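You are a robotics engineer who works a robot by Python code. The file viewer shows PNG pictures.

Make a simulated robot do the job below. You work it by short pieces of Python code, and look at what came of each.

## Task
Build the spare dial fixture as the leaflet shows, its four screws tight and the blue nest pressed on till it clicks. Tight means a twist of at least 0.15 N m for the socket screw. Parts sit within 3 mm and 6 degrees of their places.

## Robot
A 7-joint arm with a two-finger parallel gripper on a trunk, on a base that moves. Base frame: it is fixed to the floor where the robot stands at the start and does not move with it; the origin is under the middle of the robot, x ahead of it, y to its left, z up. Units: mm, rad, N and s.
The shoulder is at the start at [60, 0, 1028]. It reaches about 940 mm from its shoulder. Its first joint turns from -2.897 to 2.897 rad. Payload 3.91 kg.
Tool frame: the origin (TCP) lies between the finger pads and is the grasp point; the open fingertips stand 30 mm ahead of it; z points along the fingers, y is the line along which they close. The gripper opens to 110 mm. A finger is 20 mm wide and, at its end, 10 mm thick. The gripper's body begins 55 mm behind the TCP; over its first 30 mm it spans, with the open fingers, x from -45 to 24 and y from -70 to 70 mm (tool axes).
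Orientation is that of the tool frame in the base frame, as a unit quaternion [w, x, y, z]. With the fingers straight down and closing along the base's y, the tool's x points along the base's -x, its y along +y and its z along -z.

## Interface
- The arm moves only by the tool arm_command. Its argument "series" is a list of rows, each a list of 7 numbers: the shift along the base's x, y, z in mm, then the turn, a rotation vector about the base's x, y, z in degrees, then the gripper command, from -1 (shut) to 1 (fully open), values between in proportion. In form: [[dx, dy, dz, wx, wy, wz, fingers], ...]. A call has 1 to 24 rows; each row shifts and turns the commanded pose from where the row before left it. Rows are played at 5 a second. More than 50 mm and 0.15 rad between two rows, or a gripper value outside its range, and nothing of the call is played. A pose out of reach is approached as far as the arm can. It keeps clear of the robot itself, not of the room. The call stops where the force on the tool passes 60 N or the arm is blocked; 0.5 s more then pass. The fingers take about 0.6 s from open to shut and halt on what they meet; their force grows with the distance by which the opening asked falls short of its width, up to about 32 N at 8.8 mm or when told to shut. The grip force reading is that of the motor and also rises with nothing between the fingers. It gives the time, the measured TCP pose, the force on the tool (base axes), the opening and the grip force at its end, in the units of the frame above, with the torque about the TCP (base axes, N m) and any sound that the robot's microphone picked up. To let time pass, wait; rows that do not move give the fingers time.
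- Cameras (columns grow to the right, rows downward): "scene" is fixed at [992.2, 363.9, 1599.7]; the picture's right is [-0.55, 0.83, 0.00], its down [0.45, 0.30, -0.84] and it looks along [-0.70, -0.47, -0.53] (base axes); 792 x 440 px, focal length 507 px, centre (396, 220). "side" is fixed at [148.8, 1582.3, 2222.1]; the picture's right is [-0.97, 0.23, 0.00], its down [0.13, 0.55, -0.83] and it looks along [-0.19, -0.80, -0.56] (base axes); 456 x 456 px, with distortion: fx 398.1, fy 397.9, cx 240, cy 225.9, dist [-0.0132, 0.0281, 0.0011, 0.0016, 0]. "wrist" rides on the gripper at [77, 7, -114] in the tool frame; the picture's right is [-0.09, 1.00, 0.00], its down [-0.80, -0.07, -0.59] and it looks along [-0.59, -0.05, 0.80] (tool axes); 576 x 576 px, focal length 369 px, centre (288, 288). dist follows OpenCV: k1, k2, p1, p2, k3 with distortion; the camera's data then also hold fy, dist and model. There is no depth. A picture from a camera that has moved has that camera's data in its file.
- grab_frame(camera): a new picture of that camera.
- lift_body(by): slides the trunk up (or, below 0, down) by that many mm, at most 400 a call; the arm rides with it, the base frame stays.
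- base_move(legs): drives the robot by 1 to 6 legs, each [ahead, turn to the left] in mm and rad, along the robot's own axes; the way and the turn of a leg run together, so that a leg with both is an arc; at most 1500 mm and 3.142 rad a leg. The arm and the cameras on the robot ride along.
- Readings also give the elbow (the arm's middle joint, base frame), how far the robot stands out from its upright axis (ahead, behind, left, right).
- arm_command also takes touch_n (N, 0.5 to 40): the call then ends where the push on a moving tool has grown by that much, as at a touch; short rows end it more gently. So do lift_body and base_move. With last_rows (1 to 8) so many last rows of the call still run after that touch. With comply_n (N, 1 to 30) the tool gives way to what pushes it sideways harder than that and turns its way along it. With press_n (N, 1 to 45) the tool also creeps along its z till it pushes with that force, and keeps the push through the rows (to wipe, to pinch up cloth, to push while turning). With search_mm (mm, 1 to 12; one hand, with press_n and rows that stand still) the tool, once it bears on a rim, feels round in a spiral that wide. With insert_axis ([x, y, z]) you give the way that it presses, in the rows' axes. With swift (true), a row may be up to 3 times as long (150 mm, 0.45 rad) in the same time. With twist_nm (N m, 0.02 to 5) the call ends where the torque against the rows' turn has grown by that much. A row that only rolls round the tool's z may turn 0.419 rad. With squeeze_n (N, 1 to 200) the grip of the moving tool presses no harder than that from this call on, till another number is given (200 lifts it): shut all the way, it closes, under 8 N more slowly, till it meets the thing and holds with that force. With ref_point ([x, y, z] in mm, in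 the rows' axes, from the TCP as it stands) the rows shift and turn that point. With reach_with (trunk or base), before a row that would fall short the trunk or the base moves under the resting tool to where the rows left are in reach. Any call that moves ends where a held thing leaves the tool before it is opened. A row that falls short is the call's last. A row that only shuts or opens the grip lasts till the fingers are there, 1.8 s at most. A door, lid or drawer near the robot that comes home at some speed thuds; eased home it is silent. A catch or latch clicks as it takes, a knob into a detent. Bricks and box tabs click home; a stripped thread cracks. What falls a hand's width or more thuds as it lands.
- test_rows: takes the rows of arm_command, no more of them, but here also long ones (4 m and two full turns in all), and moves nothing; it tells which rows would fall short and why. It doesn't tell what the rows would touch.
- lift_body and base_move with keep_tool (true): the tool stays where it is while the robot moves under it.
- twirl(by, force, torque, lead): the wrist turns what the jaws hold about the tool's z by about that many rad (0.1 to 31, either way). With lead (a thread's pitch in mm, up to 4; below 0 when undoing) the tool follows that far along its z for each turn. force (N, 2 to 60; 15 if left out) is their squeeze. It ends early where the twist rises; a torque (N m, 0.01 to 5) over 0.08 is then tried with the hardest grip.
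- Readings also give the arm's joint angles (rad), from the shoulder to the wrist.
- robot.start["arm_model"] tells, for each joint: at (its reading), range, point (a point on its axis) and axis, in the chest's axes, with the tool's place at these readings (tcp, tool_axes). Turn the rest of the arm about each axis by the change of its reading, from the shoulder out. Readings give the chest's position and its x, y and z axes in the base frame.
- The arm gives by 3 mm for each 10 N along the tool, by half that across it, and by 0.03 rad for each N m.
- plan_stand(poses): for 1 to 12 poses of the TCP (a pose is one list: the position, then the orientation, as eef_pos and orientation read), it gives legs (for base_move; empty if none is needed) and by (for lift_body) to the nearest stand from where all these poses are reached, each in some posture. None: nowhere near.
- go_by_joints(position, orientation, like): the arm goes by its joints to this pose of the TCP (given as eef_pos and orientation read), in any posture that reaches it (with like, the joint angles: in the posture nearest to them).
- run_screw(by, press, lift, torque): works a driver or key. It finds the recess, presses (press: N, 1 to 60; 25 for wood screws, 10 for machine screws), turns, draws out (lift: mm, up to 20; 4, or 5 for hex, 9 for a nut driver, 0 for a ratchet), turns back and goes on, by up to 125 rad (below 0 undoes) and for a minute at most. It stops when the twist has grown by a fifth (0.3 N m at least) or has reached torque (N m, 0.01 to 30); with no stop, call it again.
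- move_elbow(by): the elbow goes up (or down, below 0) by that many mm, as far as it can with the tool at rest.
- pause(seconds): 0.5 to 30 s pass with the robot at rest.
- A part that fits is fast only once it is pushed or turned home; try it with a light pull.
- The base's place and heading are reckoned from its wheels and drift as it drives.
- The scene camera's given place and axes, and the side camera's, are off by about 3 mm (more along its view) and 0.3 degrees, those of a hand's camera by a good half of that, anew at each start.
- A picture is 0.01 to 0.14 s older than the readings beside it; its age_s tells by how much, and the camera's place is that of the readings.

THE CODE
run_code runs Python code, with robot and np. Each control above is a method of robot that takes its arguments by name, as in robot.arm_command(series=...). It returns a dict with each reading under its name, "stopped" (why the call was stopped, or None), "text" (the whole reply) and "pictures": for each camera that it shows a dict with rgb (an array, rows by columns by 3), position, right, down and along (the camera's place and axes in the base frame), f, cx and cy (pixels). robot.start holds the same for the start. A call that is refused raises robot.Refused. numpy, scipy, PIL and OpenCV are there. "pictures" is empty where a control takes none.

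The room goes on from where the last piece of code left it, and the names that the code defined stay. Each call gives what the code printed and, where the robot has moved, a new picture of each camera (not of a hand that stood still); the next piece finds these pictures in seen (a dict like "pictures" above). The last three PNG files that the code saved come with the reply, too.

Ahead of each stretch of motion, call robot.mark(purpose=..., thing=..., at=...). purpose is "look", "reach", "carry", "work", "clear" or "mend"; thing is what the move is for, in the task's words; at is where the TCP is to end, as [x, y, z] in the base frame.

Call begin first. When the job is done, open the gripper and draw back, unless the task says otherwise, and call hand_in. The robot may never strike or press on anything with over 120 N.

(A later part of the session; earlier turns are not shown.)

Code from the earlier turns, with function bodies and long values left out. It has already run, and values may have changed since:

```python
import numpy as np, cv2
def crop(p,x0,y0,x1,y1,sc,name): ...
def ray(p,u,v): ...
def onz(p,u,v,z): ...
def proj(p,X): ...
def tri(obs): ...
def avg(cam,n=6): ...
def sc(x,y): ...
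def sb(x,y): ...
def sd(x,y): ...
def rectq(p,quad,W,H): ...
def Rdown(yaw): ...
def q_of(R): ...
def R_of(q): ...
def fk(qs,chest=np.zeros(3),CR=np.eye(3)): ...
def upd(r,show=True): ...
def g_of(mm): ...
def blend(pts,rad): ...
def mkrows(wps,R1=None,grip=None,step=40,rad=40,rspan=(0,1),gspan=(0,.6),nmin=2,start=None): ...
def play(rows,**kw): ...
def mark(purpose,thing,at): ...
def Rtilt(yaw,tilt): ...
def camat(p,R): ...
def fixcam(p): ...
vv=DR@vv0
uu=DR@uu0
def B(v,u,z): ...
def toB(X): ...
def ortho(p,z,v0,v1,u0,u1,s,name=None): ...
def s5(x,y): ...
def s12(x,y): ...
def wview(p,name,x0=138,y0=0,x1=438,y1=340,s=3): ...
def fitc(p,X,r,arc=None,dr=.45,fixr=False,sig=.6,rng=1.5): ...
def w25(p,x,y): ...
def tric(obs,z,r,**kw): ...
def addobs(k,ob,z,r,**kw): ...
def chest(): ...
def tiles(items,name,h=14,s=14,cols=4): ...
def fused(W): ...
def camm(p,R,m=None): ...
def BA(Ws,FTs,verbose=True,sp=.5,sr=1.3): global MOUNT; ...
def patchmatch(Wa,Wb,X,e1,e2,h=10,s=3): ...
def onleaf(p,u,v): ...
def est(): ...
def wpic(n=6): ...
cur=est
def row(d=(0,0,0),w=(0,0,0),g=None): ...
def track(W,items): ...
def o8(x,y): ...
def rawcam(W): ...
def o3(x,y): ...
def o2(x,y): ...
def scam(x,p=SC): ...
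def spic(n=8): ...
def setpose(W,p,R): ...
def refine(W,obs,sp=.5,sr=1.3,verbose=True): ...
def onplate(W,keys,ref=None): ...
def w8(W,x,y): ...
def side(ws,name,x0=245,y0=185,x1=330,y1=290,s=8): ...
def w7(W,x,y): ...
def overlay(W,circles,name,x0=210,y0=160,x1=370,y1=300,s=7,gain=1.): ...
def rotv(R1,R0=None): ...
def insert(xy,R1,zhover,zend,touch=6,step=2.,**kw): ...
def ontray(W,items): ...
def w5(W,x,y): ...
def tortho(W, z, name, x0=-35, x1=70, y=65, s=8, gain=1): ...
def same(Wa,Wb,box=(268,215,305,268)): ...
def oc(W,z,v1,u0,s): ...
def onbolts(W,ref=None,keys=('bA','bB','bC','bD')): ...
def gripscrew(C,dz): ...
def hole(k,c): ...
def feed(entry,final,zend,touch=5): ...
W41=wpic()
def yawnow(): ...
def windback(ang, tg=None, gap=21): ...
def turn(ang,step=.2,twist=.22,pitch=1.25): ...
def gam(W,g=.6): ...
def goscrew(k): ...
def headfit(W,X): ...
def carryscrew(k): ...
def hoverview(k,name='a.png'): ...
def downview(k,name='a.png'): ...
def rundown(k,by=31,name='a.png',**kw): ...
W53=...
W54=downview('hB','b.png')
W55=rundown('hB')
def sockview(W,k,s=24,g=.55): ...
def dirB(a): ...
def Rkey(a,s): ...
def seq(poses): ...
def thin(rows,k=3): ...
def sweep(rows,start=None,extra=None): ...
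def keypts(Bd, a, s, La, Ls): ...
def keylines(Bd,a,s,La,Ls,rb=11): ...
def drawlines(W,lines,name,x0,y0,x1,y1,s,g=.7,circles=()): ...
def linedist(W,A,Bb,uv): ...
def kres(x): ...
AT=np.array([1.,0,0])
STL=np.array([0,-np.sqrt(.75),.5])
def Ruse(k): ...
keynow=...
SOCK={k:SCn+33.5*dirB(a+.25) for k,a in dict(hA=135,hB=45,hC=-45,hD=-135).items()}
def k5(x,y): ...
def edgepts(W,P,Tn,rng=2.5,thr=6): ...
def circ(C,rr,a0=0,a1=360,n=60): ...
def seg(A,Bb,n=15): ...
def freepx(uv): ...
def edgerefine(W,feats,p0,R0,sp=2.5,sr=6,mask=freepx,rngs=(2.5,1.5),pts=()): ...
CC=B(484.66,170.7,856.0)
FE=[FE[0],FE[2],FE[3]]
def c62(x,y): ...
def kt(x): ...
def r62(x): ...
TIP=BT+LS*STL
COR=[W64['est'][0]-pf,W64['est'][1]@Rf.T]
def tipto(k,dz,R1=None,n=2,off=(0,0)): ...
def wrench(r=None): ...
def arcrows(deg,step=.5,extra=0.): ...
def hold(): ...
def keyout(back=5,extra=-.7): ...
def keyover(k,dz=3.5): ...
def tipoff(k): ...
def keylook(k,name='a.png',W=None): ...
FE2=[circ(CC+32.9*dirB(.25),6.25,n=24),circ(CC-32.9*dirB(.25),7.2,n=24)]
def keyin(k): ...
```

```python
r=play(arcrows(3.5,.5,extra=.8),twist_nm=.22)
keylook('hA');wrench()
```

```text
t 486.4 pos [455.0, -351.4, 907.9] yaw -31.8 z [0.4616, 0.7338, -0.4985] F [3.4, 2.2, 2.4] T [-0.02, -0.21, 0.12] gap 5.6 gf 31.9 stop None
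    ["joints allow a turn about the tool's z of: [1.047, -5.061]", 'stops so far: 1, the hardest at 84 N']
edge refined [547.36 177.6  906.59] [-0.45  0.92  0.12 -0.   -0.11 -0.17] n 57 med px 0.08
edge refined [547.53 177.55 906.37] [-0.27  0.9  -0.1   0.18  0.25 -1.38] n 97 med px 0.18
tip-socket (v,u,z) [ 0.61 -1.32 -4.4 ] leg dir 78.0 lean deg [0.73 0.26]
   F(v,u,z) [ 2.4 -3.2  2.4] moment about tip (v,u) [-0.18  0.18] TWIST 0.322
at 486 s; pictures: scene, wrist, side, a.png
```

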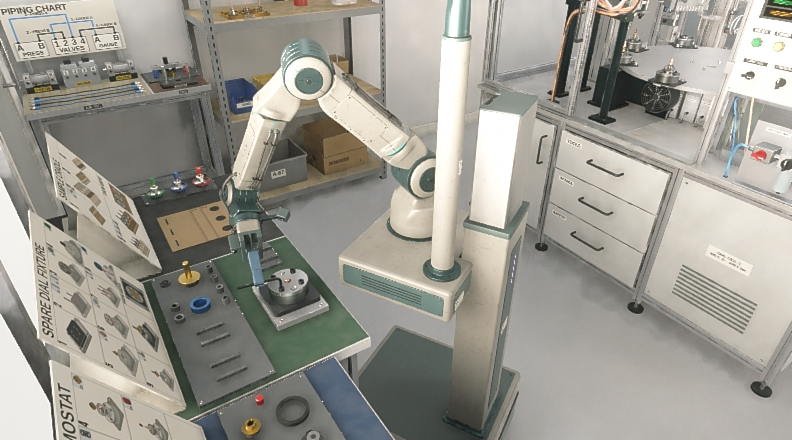

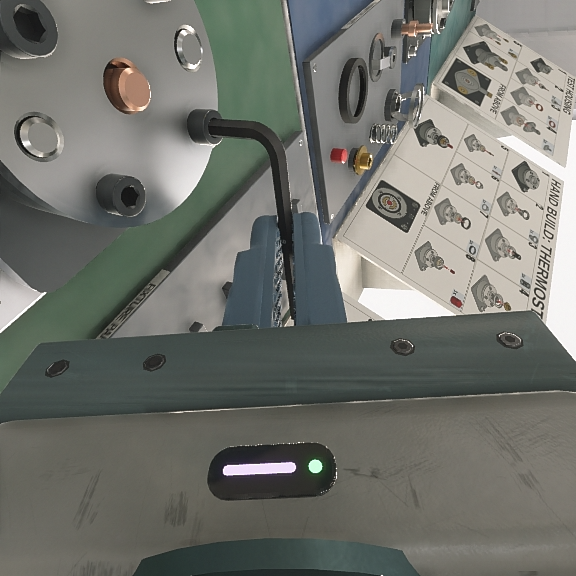

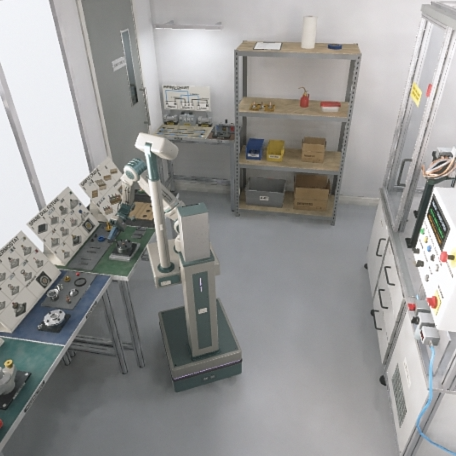

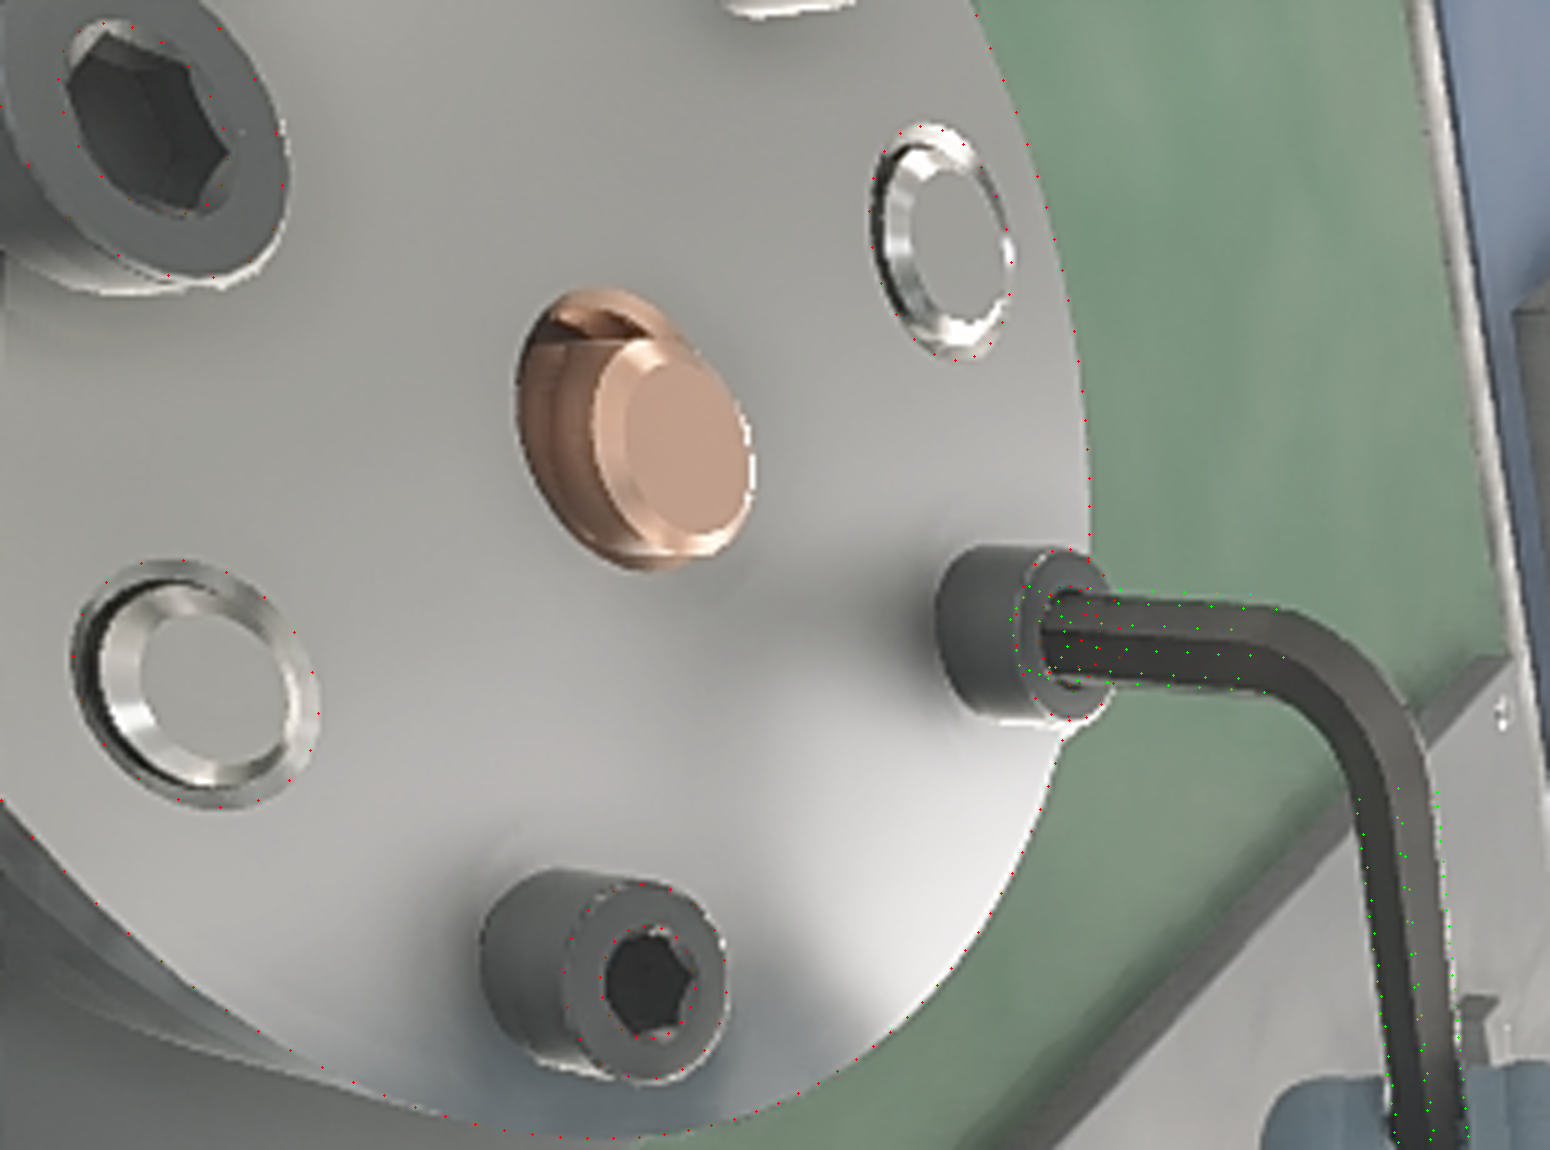

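```python
tw=hold()
if tw>.2:
    r=keyout(back=5.5,extra=-.8)
    keylook('hA','b.png');wrench()
    if not r['stopped'] and tipoff('hA')[2]>1.5:
        r=keyover('hD');keylook('hD');wrench()
```

```text
t 487.0 pos [455.0, -351.5, 907.9] yaw -32.0 z [0.4646, 0.7319, -0.4985] F [3.9, 2.8, 1.3] T [-0.04, -0.23, 0.06] gap 5.6 gf 32.3 stop None
    ['mean force: [3.65, 1.72, 1.52]', 'stops so far: 1, the hardest at 84 N']
   F(v,u,z) [ 2.8 -2.9  1.5] moment about tip (v,u) [-0.14  0.15] TWIST 0.261
t 489.1 pos [457.2, -348.3, 916.7] yaw -26.7 z [0.3899, 0.7728, -0.5008] F [0.1, 0.2, -0.3] T [-0.04, -0.02, 0.02] gap 5.3 gf 31.6 stop None
    ["joints allow a turn about the tool's z of: [1.047, -5.76]", 'stops so far: 1, the hardest at 84 N']
edge refined [549.45 175.01 915.06] [-0.69  0.76  0.05  0.39 -0.17 -0.05] n 52 med px 0.13
edge refined [549.43 175.07 914.98] [-0.73  0.71 -0.03 -0.01 -0.85 -1.97] n 89 med px 0.18
tip-socket (v,u,z) [-0.71 -0.23  4.58] leg dir 83.2 lean deg [0.2  0.23]
   F(v,u,z) [ 0.  -0.2 -0.3] moment about tip (v,u) [-0.03  0.02] TWIST 0.030
t 490.5 pos [417.3, -330.0, 915.1] yaw -21.7 z [0.3182, 0.8085, -0.4951] F [0.0, 0.2, -0.1] T [-0.04, -0.01, 0.01] gap 5.3 gf 32.0 stop None
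    ["joints allow a turn about the tool's z of: [1.047, -5.585]", 'stops so far: 1, the hardest at 84 N']
edge refined [506.06 171.22 913.56] [-0.1  -0.01 -0.45  1.11 -1.05 -0.74] n 121 med px 0.15
edge refined [506.07 171.18 913.55] [-0.07  0.02 -0.45  0.45 -0.76 -0.91] n 157 med px 0.13
tip-socket (v,u,z) [ 0.54 -0.82  3.62] leg dir 88.3 lean deg [-0.19 -0.13]
   F(v,u,z) [-0.1 -0.2 -0.1] moment about tip (v,u) [-0.04  0.02] TWIST 0.016
at 491 s; pictures: scene, wrist, side, b.png, a.png
```

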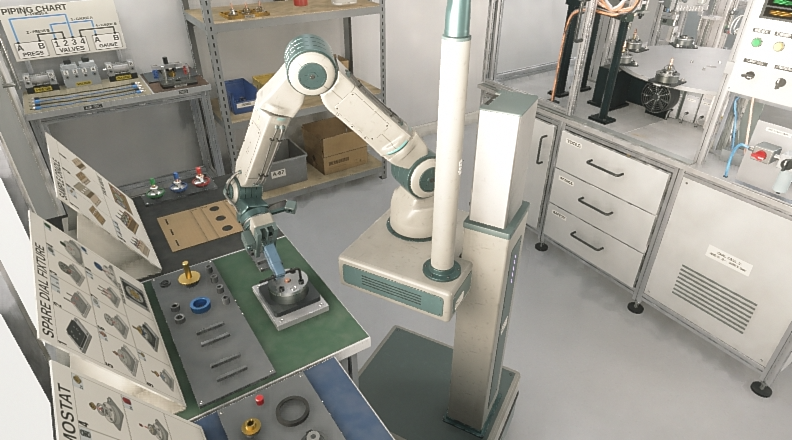

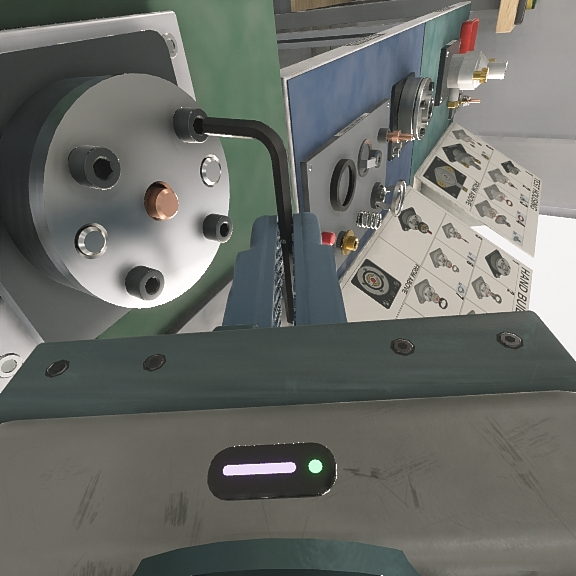

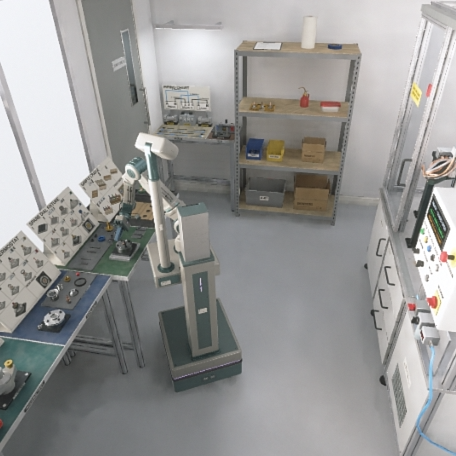

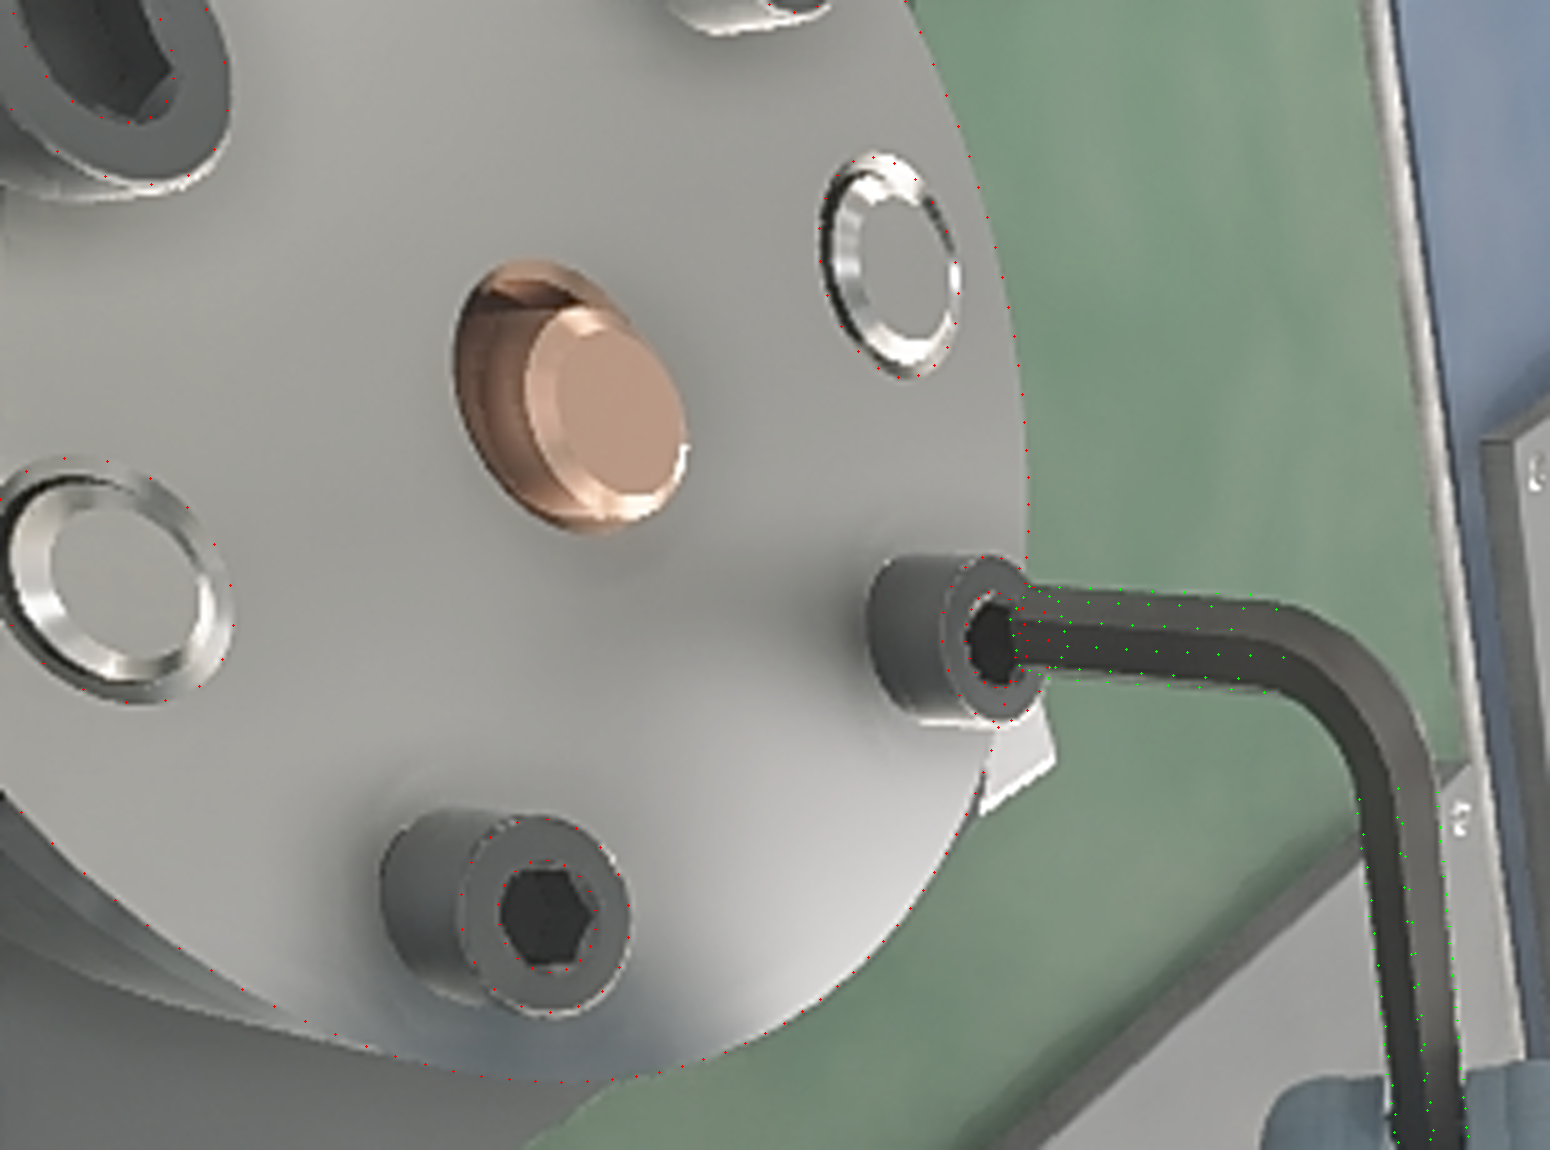

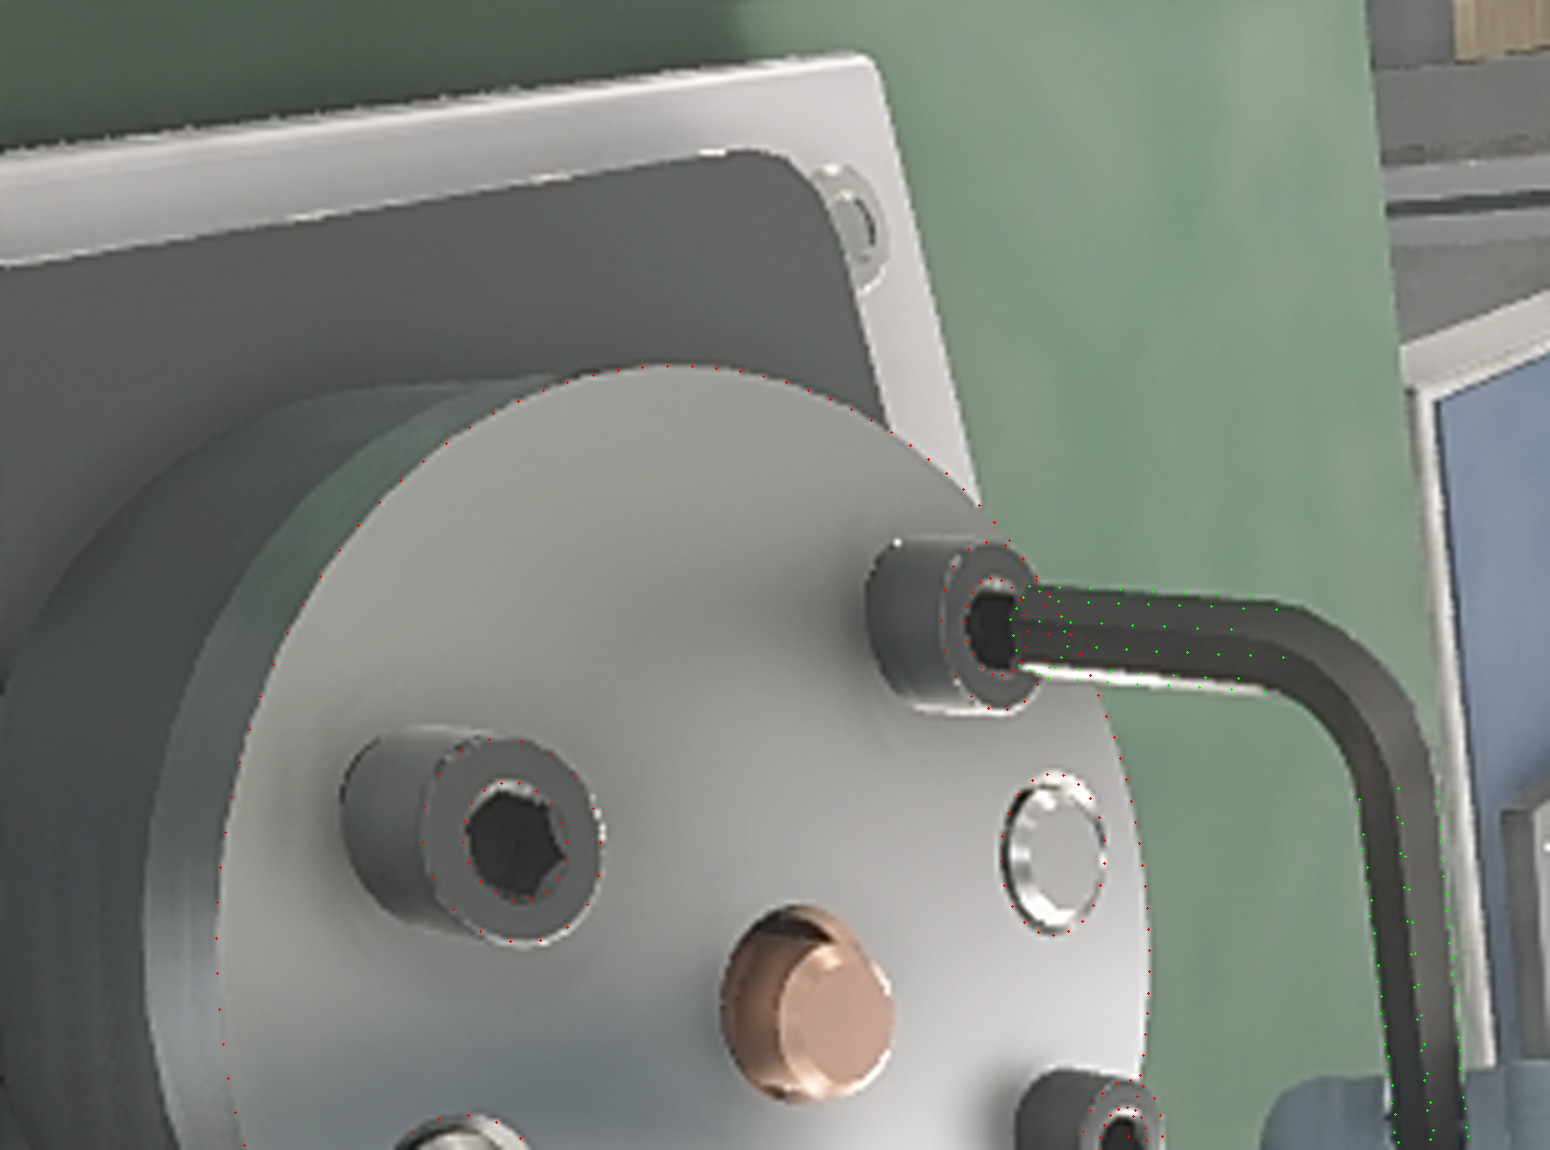

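```python
W=keyin('hD')
```

```text
t 491.3 pos [417.2, -330.6, 912.8] yaw -21.8 z [0.3239, 0.8026, -0.501] F [-0.2, 0.3, -0.1] T [-0.04, 0.02, -0.02] gap 5.3 gf 31.9 stop None
    ["joints allow a turn about the tool's z of: [1.047, -5.585]", 'stops so far: 1, the hardest at 84 N']
edge refined [505.42 172.14 911.36] [-0.25  0.32 -0.55  3.29 -0.2  -1.18] n 121 med px 0.13
edge refined [505.4  172.06 911.37] [-0.24  0.4  -0.54  1.84  0.08 -1.4 ] n 161 med px 0.14
tip-socket (v,u,z) [0.27 0.29 0.94] leg dir 88.2 lean deg [0.27 0.21]
t 493.0 pos [416.0, -330.6, 910.6] yaw -22.2 z [0.3289, 0.8068, -0.4908] F [-0.3, 1.5, 0.5] T [0.08, 0.04, -0.03] gap 5.3 gf 31.9 stop stopped in row 6: the force on the tool changed by as much as was asked; the commanded pose now lies on the row's line, as far along as the tool got
    ["joints allow a turn about the tool's z of: [1.047, -5.585]", 'stops so far: 1, the hardest at 84 N', "stopped in row 6: the force on the tool changed by as much as was asked; the commanded pose now lies on the row's line, as far along as the tool got"]
edge refined [505.58 172.32 908.94] [-0.09  0.52 -0.64  2.88 -0.23 -1.87] n 119 med px 0.13
edge refined [505.53 172.2  908.95] [-0.1   0.64 -0.63  1.34 -0.53 -0.82] n 162 med px 0.14
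tip-socket (v,u,z) [ 0.45 -0.51 -1.  ] leg dir 87.7 lean deg [ 0.06 -0.5 ]
   F(v,u,z) [-0.8 -1.3  0.5] moment about tip (v,u) [-0.01 -0.01] TWIST 0.006
at 493 s; pictures: scene, wrist, side, a.png
```

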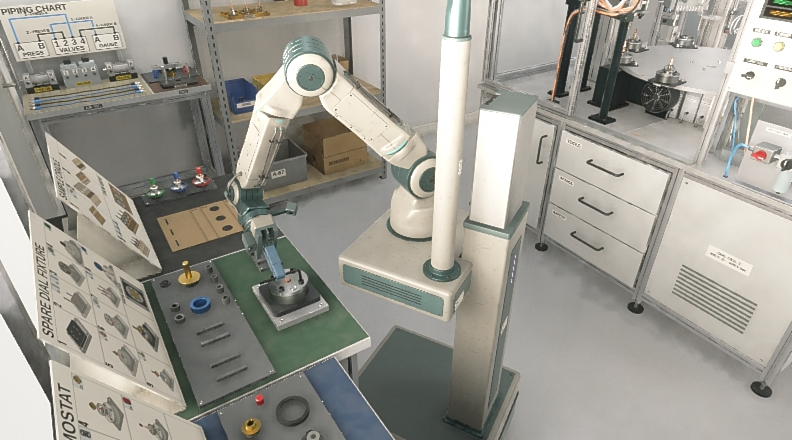

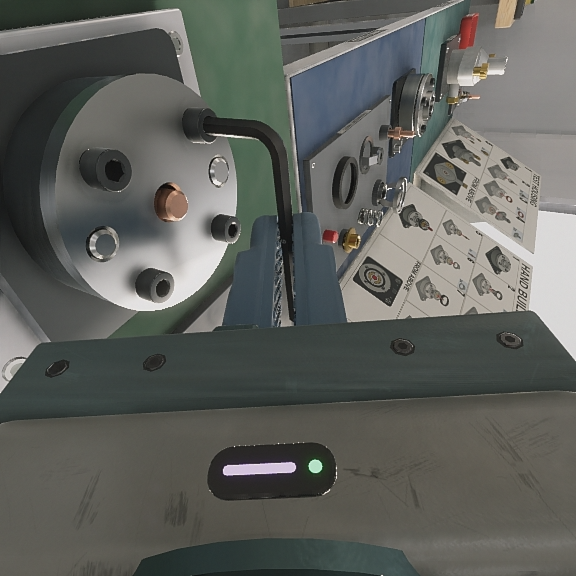

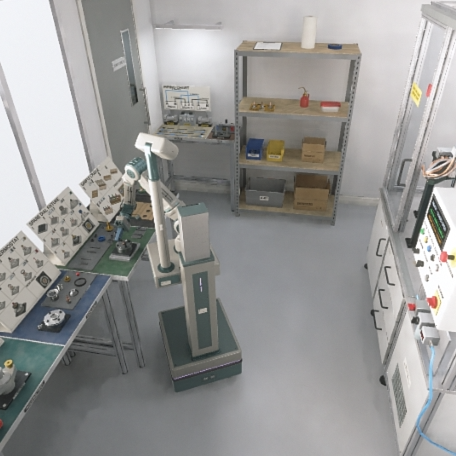

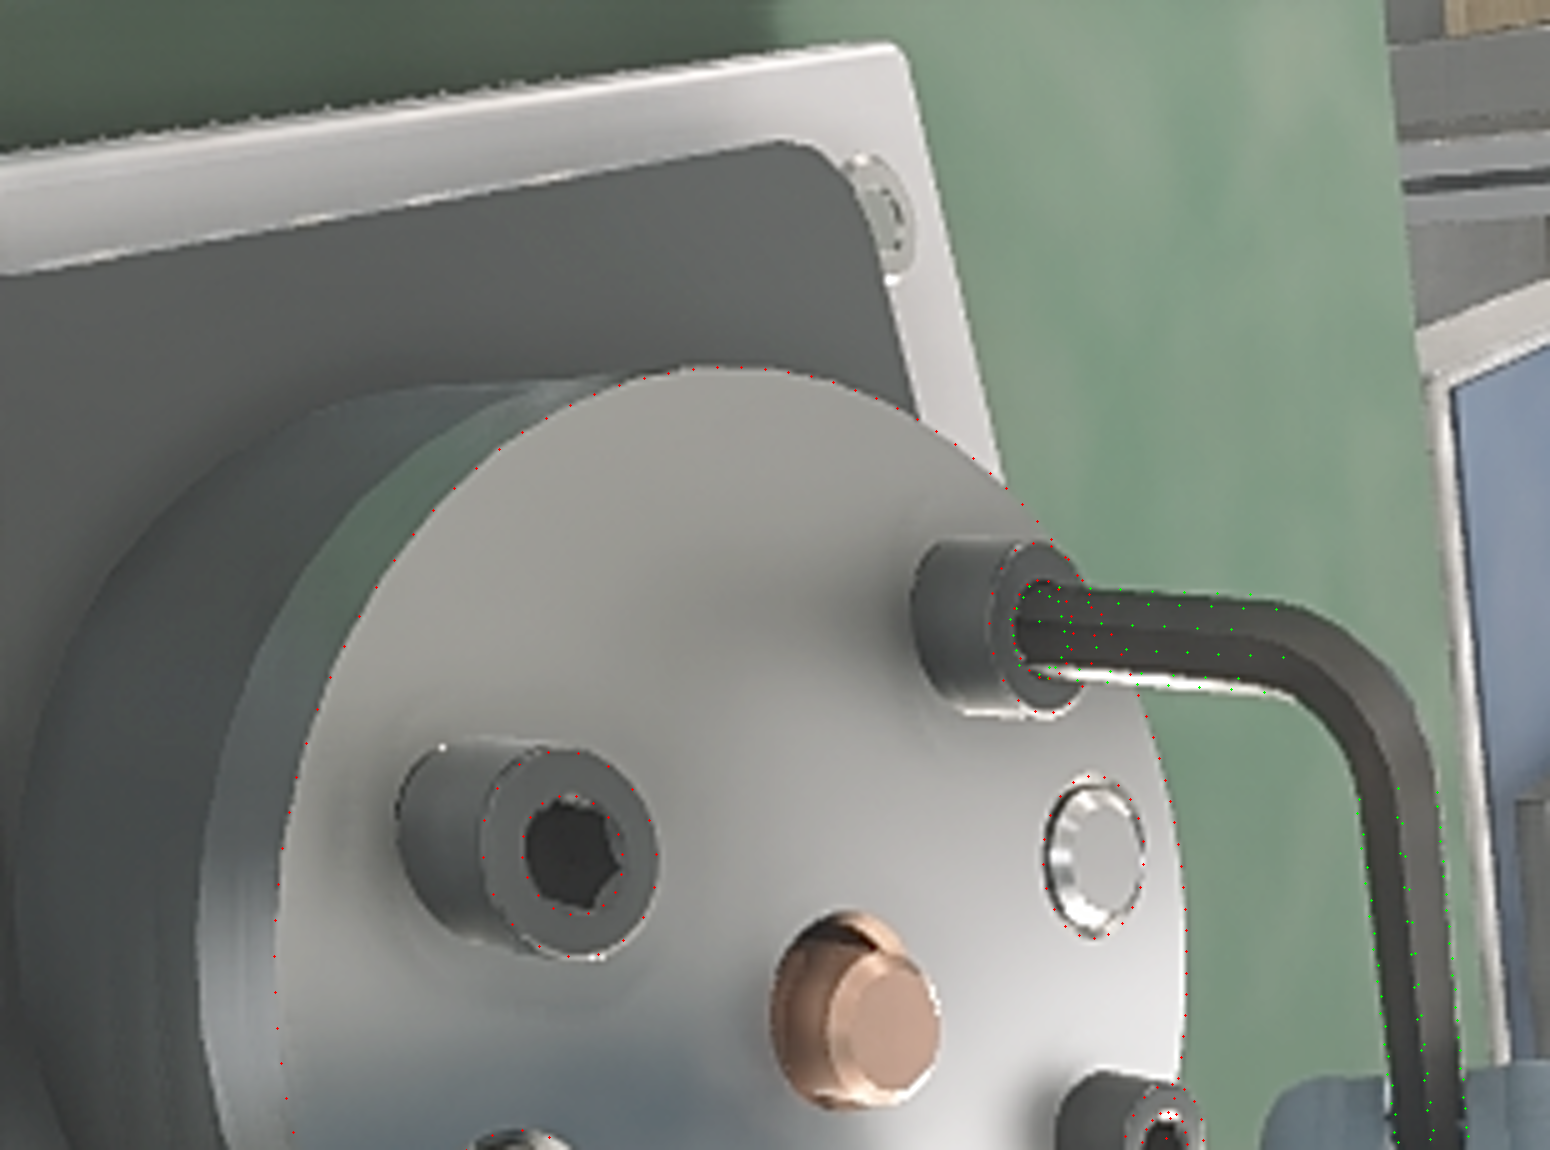

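```python
r=play([row(np.array([0,0,-.6])-.1*uu-.05*vv)]*2+[row((0,0,-.6))]*3,touch_n=4)
keylook('hD');wrench()
```

```text
t 494.4 pos [416.9, -331.0, 907.4] yaw -22.4 z [0.3334, 0.8066, -0.4881] F [2.1, 1.5, 2.5] T [0.17, -0.01, -0.08] gap 5.3 gf 31.7 stop None
    ["joints allow a turn about the tool's z of: [1.222, -5.585]", 'stops so far: 1, the hardest at 84 N']
edge refined [505.58 172.57 906.23] [-0.16  0.6  -0.37  3.06 -0.08 -0.71] n 120 med px 0.16
edge refined [505.56 172.5  906.24] [-0.15  0.67 -0.36  1.6   0.27 -0.54] n 160 med px 0.15
tip-socket (v,u,z) [ 0.54 -0.48 -3.61] leg dir 87.6 lean deg [ 0.05 -0.71]
   F(v,u,z) [ 1.5 -2.1  2.5] moment about tip (v,u) [-0.   -0.01] TWIST 0.051
at 494 s; pictures: scene, wrist, side, a.png
```

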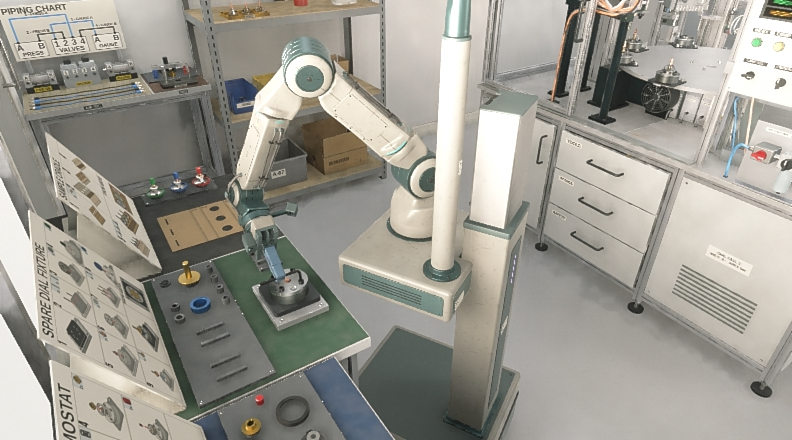

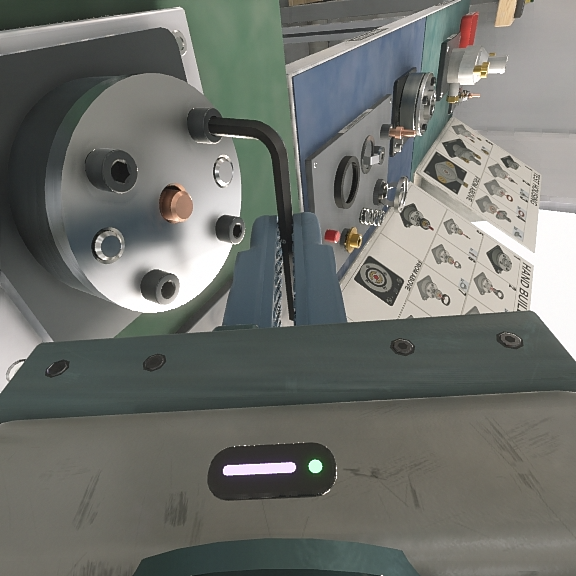

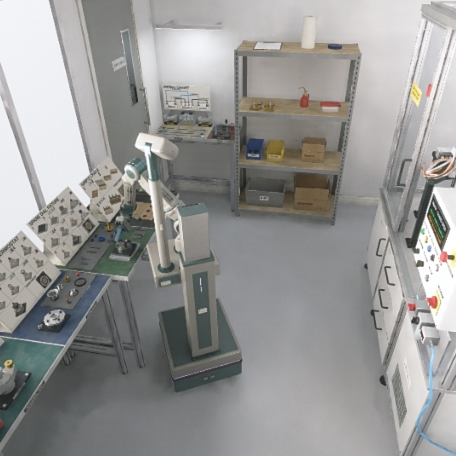

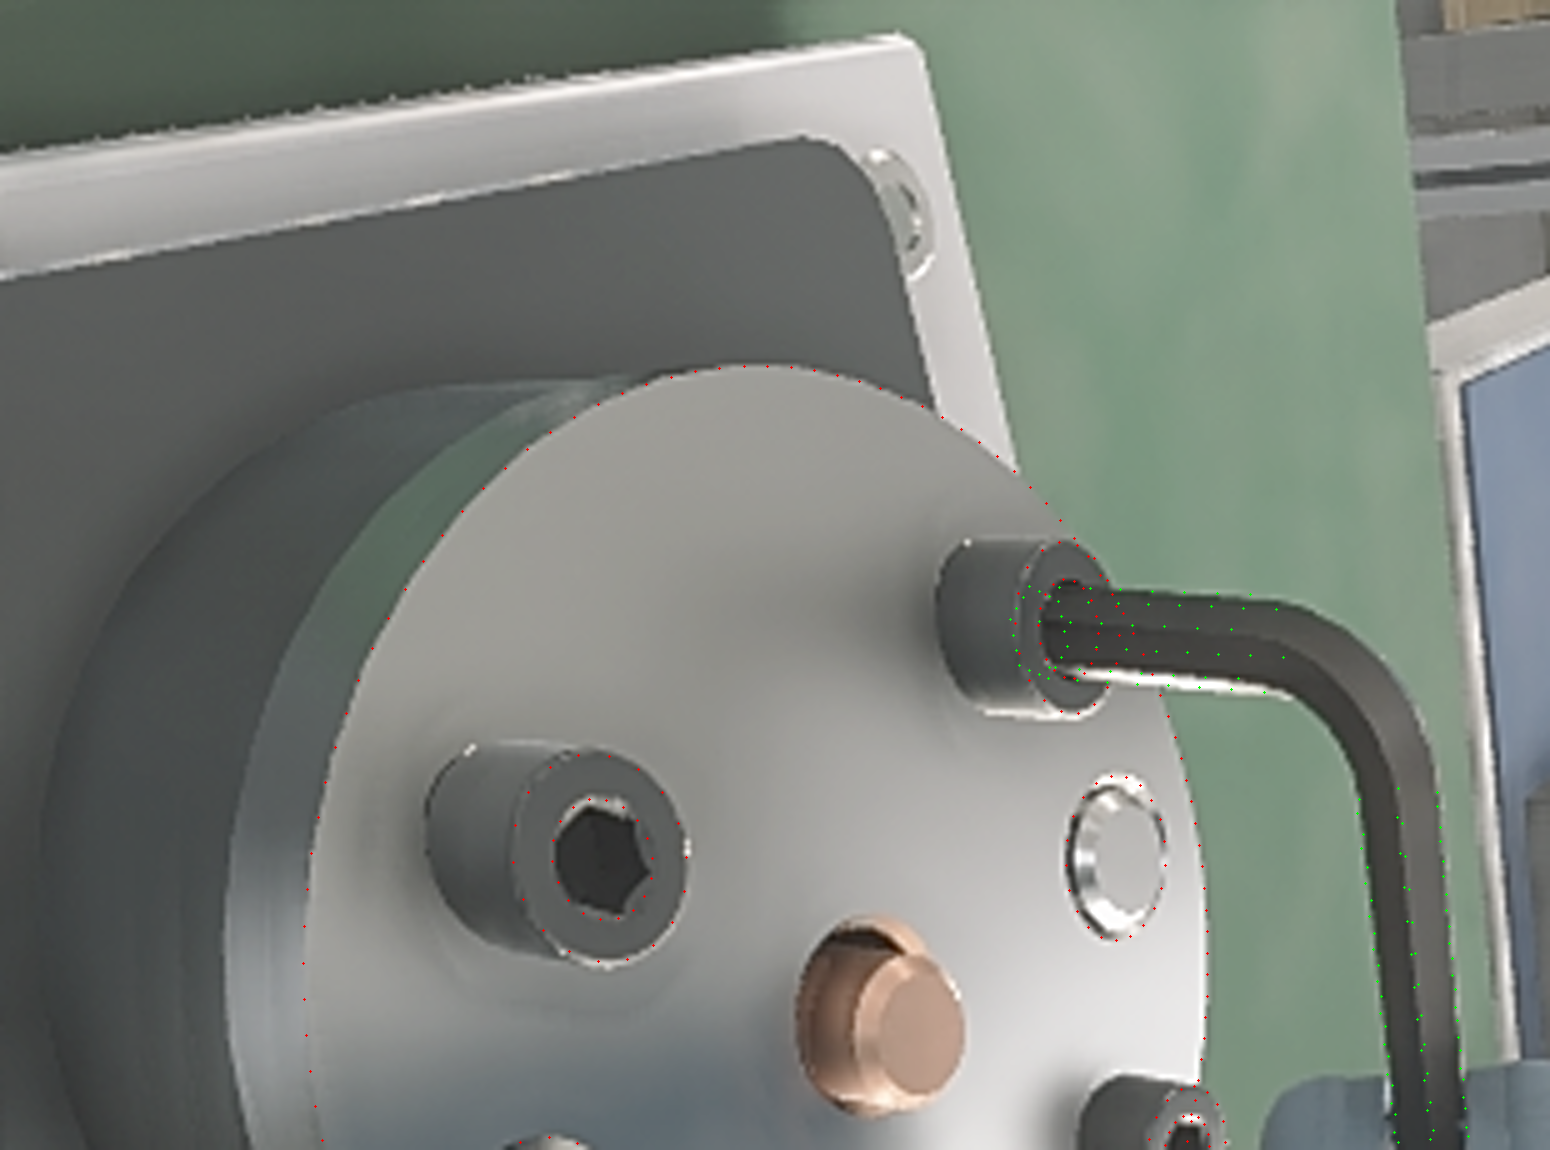

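```python
mark('work','socket screw',cur()[0])
r=play(arcrows(10,.5,extra=.3),twist_nm=.22)
keylook('hD');wrench()
```

```text
t 498.7 pos [410.2, -334.4, 906.7] yaw -31.8 z [0.4609, 0.741, -0.4884] F [5.1, 2.4, 4.2] T [0.06, -0.17, 0.04] gap 5.6 gf 32.1 stop None
    ["joints allow a turn about the tool's z of: [1.047, -5.585]", 'stops so far: 1, the hardest at 84 N']
edge refined [500.52 178.32 906.36] [-0.04  0.51 -0.14  0.92  0.07 -0.67] n 122 med px 0.14
edge refined [500.51 178.28 906.39] [-0.04  0.54 -0.12  0.26  0.18 -0.82] n 164 med px 0.14
tip-socket (v,u,z) [ 0.61 -1.34 -3.69] leg dir 78.2 lean deg [ 0.42 -0.58]
   F(v,u,z) [ 4.  -4.   4.2] moment about tip (v,u) [-0.21  0.12] TWIST 0.324
at 499 s; pictures: scene, wrist, side, a.png
```

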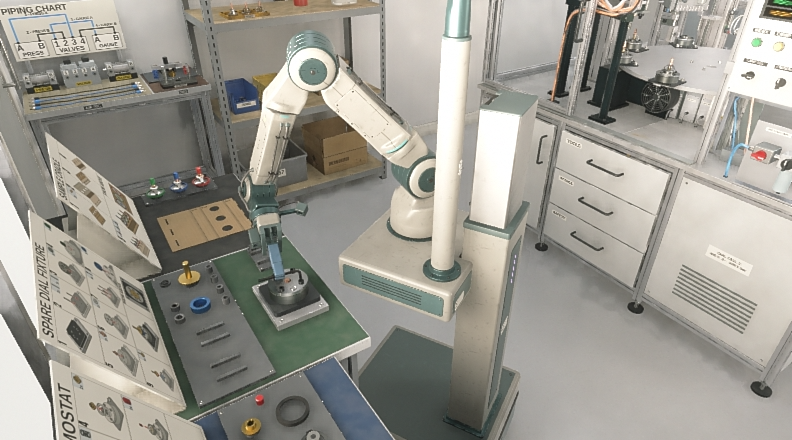

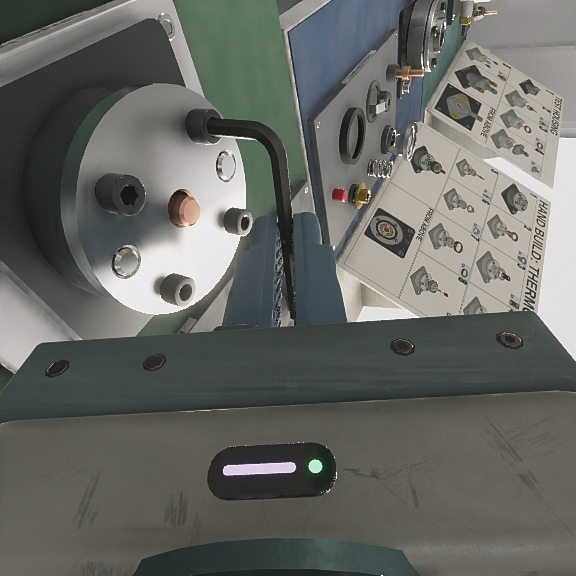

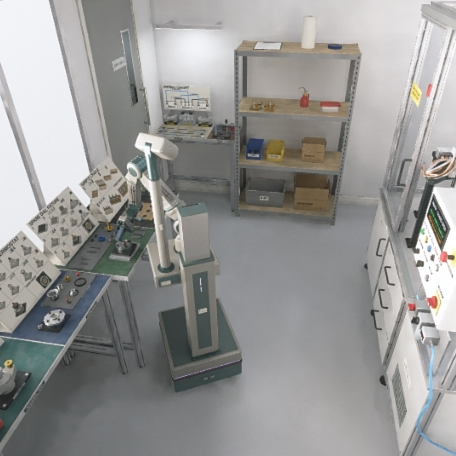

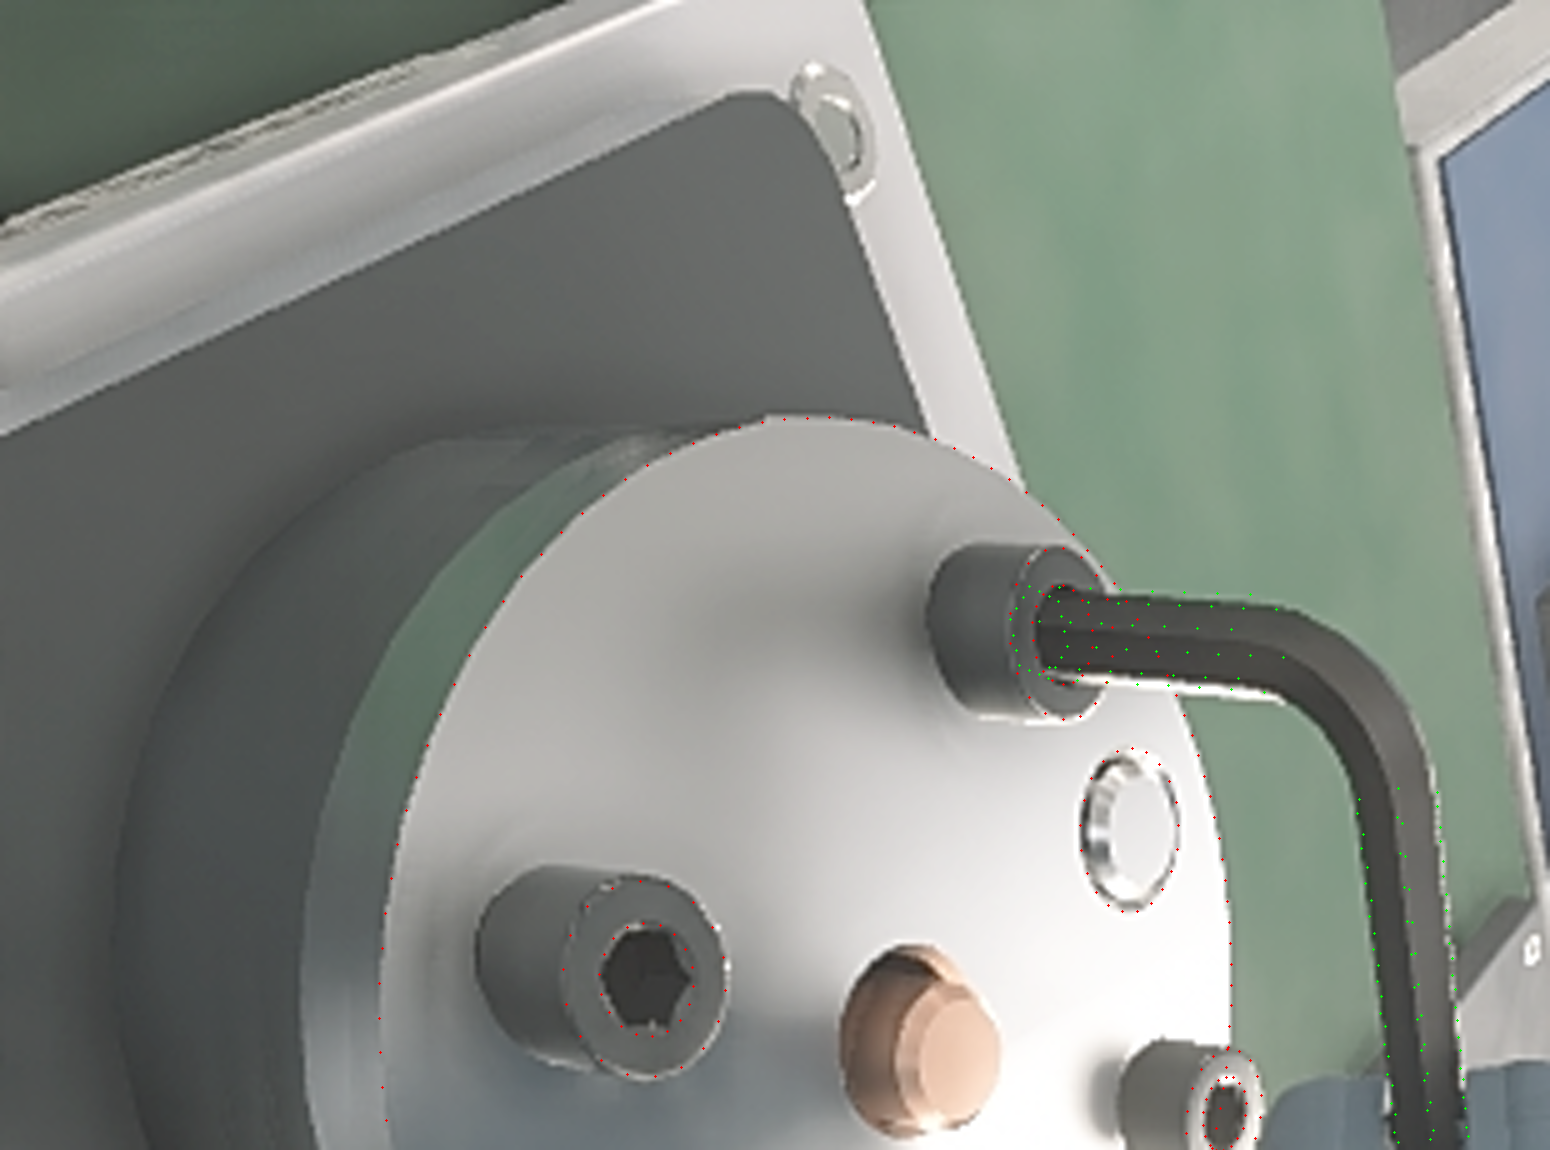

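```python
tw=hold()
if tw>.2:
    r=keyout(back=5.5,extra=-.9)
    keylook('hD',None);wrench()
    if not r['stopped'] and tipoff('hD')[2]>1.5:
        r=keyover('hB');keylook('hB');wrench()
```

```text
t 499.3 pos [410.2, -334.4, 906.6] yaw -31.9 z [0.4637, 0.7418, -0.4844] F [4.9, 2.1, 4.0] T [0.08, -0.16, 0.1] gap 5.4 gf 31.5 stop None
    ['mean force: [4.89, 2.14, 3.18]', 'stops so far: 1, the hardest at 84 N']
   F(v,u,z) [ 3.9 -3.7  3.2] moment about tip (v,u) [-0.15  0.07] TWIST 0.369
t 501.2 pos [414.8, -333.7, 916.0] yaw -26.5 z [0.3895, 0.7769, -0.4947] F [0.2, 0.1, -0.6] T [-0.01, 0.0, 0.0] gap 5.4 gf 31.8 stop None
    ["joints allow a turn about the tool's z of: [1.047, -5.061]", 'stops so far: 1, the hardest at 84 N']
edge refined [503.62 175.32 913.5 ] [-0.31  0.93 -1.12  1.34 -0.2  -1.24] n 126 med px 0.11
edge refined [503.61 175.25 913.53] [-0.3   1.   -1.1   0.47 -0.13 -0.56] n 173 med px 0.14
tip-socket (v,u,z) [ 0.76 -0.34  3.26] leg dir 83.5 lean deg [ 0.3  -0.16]
   F(v,u,z) [ 0.2 -0.2 -0.6] moment about tip (v,u) [ 0.   -0.03] TWIST 0.011
t 502.9 pos [447.8, -389.3, 915.1] yaw -18.2 z [0.2683, 0.8257, -0.4963] F [-0.1, 0.6, 0.2] T [-0.01, 0.01, -0.01] gap 5.4 gf 31.9 stop None
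    ["joints allow a turn about the tool's z of: [1.047, -5.585]", 'stops so far: 1, the hardest at 84 N']
edge refined [554.57 216.68 914.77] [-0.4   0.41  0.05  1.12  0.25  0.23] n 67 med px 0.17
edge refined [554.71 216.57 914.62] [-0.23  0.47 -0.1   1.34  0.37 -0.08] n 100 med px 0.16
tip-socket (v,u,z) [0.02 0.12 4.79] leg dir 91.9 lean deg [-0.29 -0.19]
   F(v,u,z) [-0.3 -0.5  0.2] moment about tip (v,u) [-0.04  0.02] TWIST 0.007
at 503 s; pictures: scene, wrist, side, a.png
```

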